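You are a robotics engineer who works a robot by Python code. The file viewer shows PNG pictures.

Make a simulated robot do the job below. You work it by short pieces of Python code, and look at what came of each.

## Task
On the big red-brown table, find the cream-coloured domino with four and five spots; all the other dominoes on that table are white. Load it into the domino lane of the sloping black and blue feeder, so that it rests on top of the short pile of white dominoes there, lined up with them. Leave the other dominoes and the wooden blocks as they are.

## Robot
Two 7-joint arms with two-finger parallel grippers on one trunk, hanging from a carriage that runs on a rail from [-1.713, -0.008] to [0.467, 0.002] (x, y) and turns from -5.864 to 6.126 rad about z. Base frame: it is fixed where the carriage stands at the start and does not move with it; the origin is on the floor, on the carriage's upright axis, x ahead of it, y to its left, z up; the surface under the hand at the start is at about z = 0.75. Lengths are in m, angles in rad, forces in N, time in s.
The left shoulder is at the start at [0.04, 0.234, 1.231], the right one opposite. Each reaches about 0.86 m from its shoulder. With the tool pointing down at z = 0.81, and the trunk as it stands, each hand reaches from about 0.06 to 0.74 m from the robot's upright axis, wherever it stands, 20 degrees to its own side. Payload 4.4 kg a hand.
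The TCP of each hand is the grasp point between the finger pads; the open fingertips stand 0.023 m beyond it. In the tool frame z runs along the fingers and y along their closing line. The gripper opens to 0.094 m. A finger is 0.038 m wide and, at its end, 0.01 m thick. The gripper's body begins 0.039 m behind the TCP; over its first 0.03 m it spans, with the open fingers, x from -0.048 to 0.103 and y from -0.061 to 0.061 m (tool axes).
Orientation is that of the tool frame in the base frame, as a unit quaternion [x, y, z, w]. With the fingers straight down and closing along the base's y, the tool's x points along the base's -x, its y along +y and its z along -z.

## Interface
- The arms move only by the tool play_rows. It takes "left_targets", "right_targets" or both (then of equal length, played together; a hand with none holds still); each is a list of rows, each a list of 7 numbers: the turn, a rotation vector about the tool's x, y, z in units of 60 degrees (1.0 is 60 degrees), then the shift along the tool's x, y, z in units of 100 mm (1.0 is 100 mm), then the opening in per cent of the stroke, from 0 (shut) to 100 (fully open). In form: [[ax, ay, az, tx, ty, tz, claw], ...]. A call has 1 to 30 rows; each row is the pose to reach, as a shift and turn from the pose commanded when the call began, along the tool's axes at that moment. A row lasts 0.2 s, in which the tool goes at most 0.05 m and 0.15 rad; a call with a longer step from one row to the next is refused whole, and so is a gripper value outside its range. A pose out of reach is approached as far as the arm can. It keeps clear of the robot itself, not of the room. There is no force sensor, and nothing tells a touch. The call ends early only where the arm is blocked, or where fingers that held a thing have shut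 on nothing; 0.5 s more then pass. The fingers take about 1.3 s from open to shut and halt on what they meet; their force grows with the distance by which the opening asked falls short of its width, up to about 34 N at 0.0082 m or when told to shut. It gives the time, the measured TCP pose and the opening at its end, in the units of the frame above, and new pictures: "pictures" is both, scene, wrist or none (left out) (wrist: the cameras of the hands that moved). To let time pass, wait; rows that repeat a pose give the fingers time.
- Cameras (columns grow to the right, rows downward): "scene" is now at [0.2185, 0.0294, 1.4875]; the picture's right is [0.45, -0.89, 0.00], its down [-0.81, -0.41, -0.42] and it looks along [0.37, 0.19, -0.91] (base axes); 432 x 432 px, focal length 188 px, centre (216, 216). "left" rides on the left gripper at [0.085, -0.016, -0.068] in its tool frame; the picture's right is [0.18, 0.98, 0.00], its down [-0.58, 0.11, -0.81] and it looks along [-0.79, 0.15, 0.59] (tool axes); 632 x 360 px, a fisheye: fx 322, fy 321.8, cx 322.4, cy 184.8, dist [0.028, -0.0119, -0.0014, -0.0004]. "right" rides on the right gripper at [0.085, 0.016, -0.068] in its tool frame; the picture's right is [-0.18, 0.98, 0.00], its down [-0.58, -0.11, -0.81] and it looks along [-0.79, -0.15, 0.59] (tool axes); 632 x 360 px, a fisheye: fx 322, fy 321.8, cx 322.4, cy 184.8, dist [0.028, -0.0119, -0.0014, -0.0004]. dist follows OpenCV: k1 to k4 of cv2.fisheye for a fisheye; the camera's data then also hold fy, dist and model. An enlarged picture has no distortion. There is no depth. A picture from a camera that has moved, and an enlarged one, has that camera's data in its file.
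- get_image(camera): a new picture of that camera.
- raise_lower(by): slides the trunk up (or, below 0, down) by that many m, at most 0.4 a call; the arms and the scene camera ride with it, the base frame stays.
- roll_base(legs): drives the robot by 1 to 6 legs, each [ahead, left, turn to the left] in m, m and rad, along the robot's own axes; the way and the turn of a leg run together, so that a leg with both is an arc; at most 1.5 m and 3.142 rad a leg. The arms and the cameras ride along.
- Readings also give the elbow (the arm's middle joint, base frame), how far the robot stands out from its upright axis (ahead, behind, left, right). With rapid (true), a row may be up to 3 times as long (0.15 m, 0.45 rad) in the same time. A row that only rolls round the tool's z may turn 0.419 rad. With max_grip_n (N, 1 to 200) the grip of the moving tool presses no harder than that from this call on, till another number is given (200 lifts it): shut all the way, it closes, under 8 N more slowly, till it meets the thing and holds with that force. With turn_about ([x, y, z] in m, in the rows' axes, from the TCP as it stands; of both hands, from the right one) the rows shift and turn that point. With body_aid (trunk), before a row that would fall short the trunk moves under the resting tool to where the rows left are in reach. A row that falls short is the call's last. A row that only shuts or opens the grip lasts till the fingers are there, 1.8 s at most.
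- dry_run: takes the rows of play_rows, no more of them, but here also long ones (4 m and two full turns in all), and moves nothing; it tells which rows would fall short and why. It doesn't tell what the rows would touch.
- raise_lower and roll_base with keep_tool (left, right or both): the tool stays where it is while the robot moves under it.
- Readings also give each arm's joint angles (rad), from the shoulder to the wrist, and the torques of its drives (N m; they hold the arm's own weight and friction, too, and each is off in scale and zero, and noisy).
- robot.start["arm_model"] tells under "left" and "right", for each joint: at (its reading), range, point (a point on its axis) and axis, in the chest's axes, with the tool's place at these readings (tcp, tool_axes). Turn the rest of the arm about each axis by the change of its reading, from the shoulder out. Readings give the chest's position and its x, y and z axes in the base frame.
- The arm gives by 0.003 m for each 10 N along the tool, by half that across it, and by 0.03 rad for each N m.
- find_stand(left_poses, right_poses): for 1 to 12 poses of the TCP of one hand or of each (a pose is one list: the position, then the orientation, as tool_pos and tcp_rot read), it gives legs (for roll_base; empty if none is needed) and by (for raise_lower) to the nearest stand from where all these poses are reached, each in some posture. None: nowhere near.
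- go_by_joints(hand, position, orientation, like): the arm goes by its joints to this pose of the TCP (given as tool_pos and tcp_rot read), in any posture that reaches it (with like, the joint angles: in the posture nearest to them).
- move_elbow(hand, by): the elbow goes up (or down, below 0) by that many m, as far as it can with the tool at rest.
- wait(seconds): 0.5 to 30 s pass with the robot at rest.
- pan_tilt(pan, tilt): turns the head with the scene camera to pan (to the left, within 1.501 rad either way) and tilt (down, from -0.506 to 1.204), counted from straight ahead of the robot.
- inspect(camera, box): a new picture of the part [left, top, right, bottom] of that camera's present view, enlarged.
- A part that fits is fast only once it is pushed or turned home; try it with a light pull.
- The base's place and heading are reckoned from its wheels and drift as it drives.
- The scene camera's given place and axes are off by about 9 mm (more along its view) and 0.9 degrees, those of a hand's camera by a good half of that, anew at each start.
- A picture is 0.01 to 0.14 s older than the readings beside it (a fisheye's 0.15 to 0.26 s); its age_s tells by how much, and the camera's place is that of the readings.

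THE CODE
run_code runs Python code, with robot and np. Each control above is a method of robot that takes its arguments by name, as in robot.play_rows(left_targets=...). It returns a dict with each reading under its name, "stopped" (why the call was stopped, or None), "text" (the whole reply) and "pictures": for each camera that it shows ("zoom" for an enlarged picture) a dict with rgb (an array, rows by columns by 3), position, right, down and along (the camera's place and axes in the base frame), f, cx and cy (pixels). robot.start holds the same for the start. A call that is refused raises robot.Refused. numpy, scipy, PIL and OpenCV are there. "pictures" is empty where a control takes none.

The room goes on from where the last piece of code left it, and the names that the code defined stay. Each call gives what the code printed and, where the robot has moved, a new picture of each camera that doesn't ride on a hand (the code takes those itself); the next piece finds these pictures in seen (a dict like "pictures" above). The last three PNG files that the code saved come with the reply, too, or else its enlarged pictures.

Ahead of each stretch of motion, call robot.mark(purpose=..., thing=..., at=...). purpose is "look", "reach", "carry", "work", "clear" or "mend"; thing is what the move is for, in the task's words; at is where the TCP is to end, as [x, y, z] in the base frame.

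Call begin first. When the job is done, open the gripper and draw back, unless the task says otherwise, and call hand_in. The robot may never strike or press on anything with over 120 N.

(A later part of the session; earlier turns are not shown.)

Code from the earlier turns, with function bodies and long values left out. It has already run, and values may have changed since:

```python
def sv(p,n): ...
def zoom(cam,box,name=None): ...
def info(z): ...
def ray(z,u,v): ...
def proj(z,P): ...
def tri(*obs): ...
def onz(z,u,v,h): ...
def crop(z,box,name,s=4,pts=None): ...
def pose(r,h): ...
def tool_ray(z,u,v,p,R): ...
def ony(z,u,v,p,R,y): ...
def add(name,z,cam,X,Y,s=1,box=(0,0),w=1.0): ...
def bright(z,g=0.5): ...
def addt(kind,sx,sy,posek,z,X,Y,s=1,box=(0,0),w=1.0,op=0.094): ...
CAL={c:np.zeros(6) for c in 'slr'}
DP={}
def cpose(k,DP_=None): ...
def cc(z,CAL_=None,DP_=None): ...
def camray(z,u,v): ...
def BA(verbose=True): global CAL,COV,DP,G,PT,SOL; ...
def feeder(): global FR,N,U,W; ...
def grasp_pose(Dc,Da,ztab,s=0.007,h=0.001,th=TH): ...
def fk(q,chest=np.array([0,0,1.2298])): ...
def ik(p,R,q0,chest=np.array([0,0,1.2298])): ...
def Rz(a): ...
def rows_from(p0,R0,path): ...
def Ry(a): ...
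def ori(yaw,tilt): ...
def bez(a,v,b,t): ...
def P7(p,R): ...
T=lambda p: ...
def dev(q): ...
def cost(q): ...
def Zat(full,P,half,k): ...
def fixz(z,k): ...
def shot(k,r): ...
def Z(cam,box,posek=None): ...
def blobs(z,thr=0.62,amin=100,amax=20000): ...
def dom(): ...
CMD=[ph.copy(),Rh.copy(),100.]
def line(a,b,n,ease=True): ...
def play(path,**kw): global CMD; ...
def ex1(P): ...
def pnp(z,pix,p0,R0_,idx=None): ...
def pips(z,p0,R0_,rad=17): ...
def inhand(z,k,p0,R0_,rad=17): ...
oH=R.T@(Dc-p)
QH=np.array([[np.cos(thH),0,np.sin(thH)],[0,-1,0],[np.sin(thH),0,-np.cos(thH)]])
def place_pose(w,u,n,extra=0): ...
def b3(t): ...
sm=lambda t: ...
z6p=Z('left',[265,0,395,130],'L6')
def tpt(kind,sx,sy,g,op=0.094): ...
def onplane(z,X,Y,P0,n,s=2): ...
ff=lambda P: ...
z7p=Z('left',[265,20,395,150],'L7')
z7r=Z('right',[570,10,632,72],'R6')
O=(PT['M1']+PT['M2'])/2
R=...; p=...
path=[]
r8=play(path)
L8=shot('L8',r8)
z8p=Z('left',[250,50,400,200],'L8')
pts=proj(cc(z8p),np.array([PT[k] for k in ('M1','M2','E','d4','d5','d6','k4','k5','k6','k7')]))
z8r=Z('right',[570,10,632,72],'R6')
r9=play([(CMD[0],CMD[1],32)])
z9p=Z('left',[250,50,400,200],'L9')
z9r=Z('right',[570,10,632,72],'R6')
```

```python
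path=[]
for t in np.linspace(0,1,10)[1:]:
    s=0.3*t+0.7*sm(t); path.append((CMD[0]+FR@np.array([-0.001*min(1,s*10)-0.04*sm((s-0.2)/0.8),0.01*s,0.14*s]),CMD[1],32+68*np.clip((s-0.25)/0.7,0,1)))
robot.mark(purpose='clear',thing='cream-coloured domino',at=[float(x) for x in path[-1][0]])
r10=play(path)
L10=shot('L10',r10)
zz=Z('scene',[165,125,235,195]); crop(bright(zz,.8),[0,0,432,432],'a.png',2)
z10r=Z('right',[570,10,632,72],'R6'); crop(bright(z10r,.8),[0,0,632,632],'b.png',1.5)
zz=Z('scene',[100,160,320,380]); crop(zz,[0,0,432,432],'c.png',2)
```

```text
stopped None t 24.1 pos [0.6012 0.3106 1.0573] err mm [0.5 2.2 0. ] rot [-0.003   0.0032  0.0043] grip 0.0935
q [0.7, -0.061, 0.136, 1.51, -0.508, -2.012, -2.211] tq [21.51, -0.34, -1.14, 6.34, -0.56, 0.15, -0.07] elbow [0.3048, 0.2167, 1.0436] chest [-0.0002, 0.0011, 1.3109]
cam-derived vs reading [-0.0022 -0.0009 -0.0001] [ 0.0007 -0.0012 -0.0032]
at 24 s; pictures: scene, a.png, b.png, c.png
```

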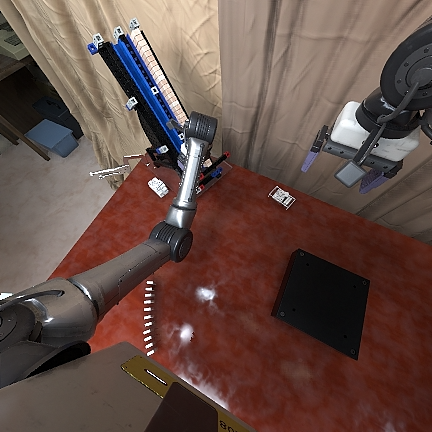

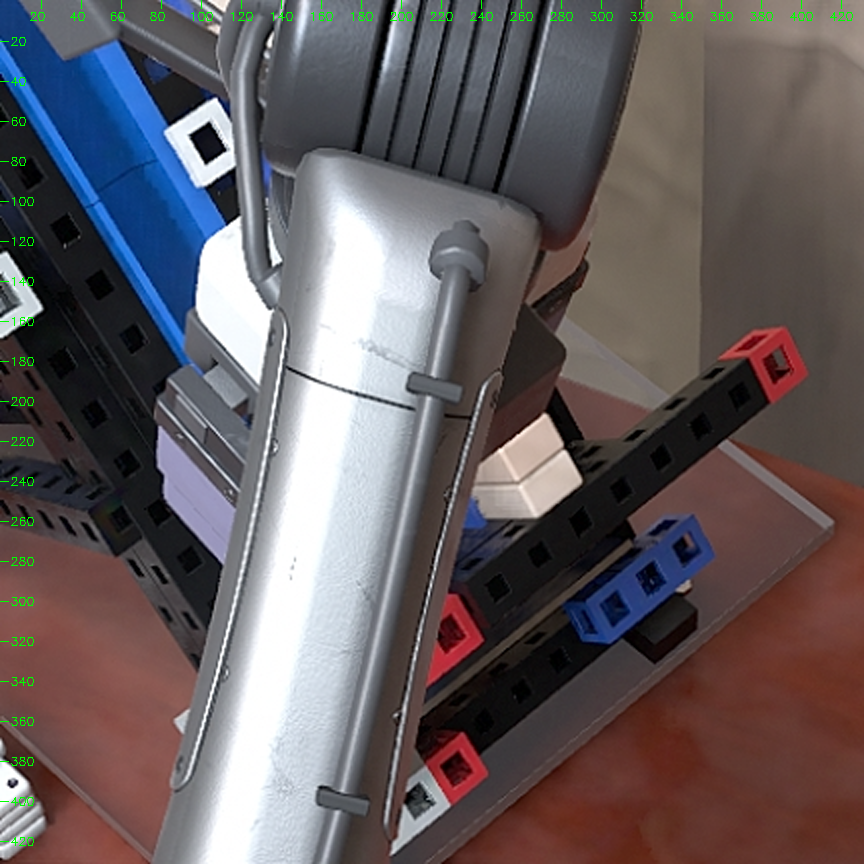

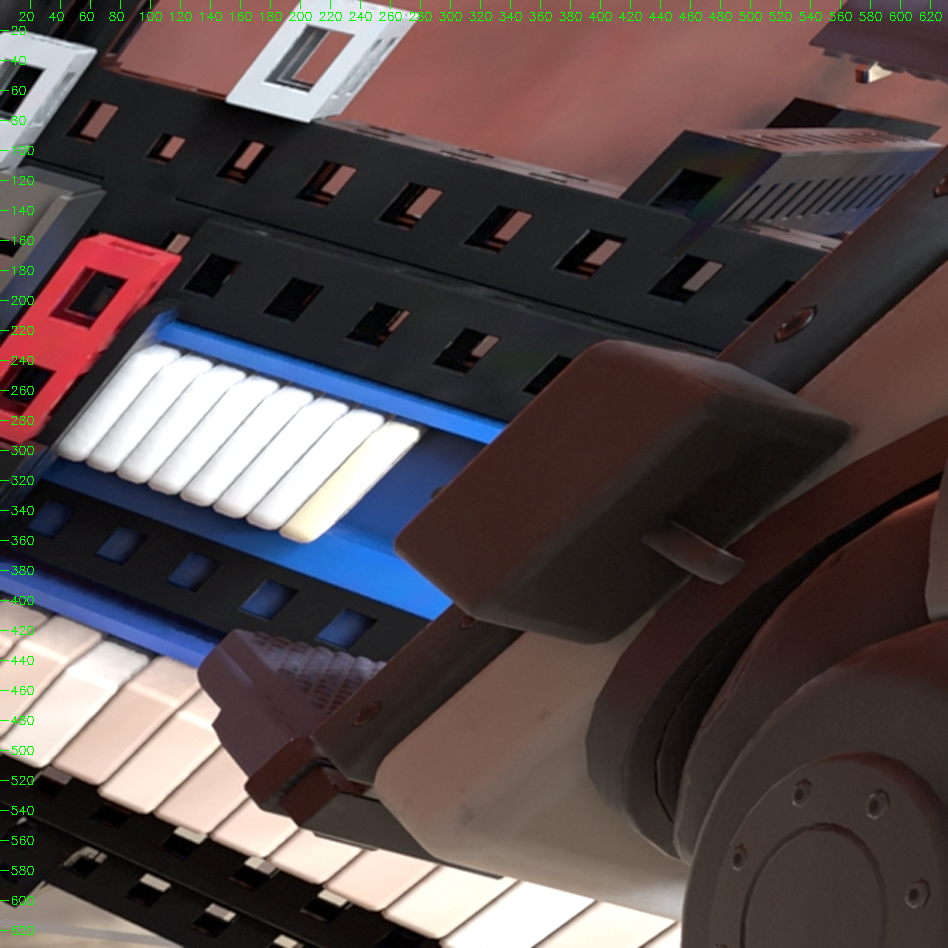

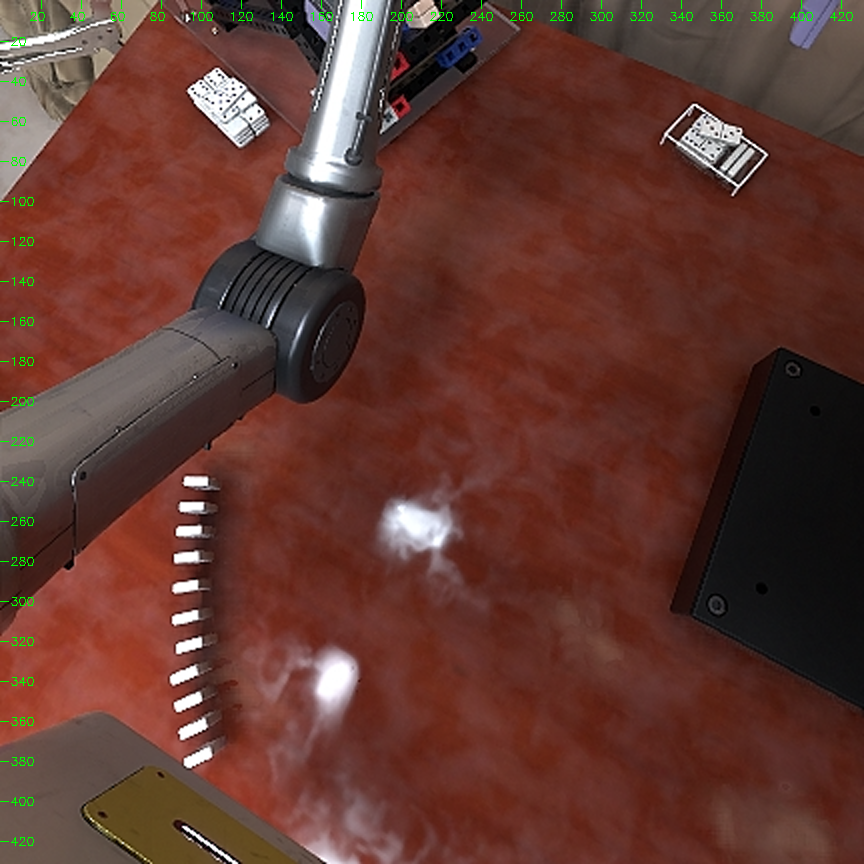

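Request:
hand_in()

```text
Handed in.
```

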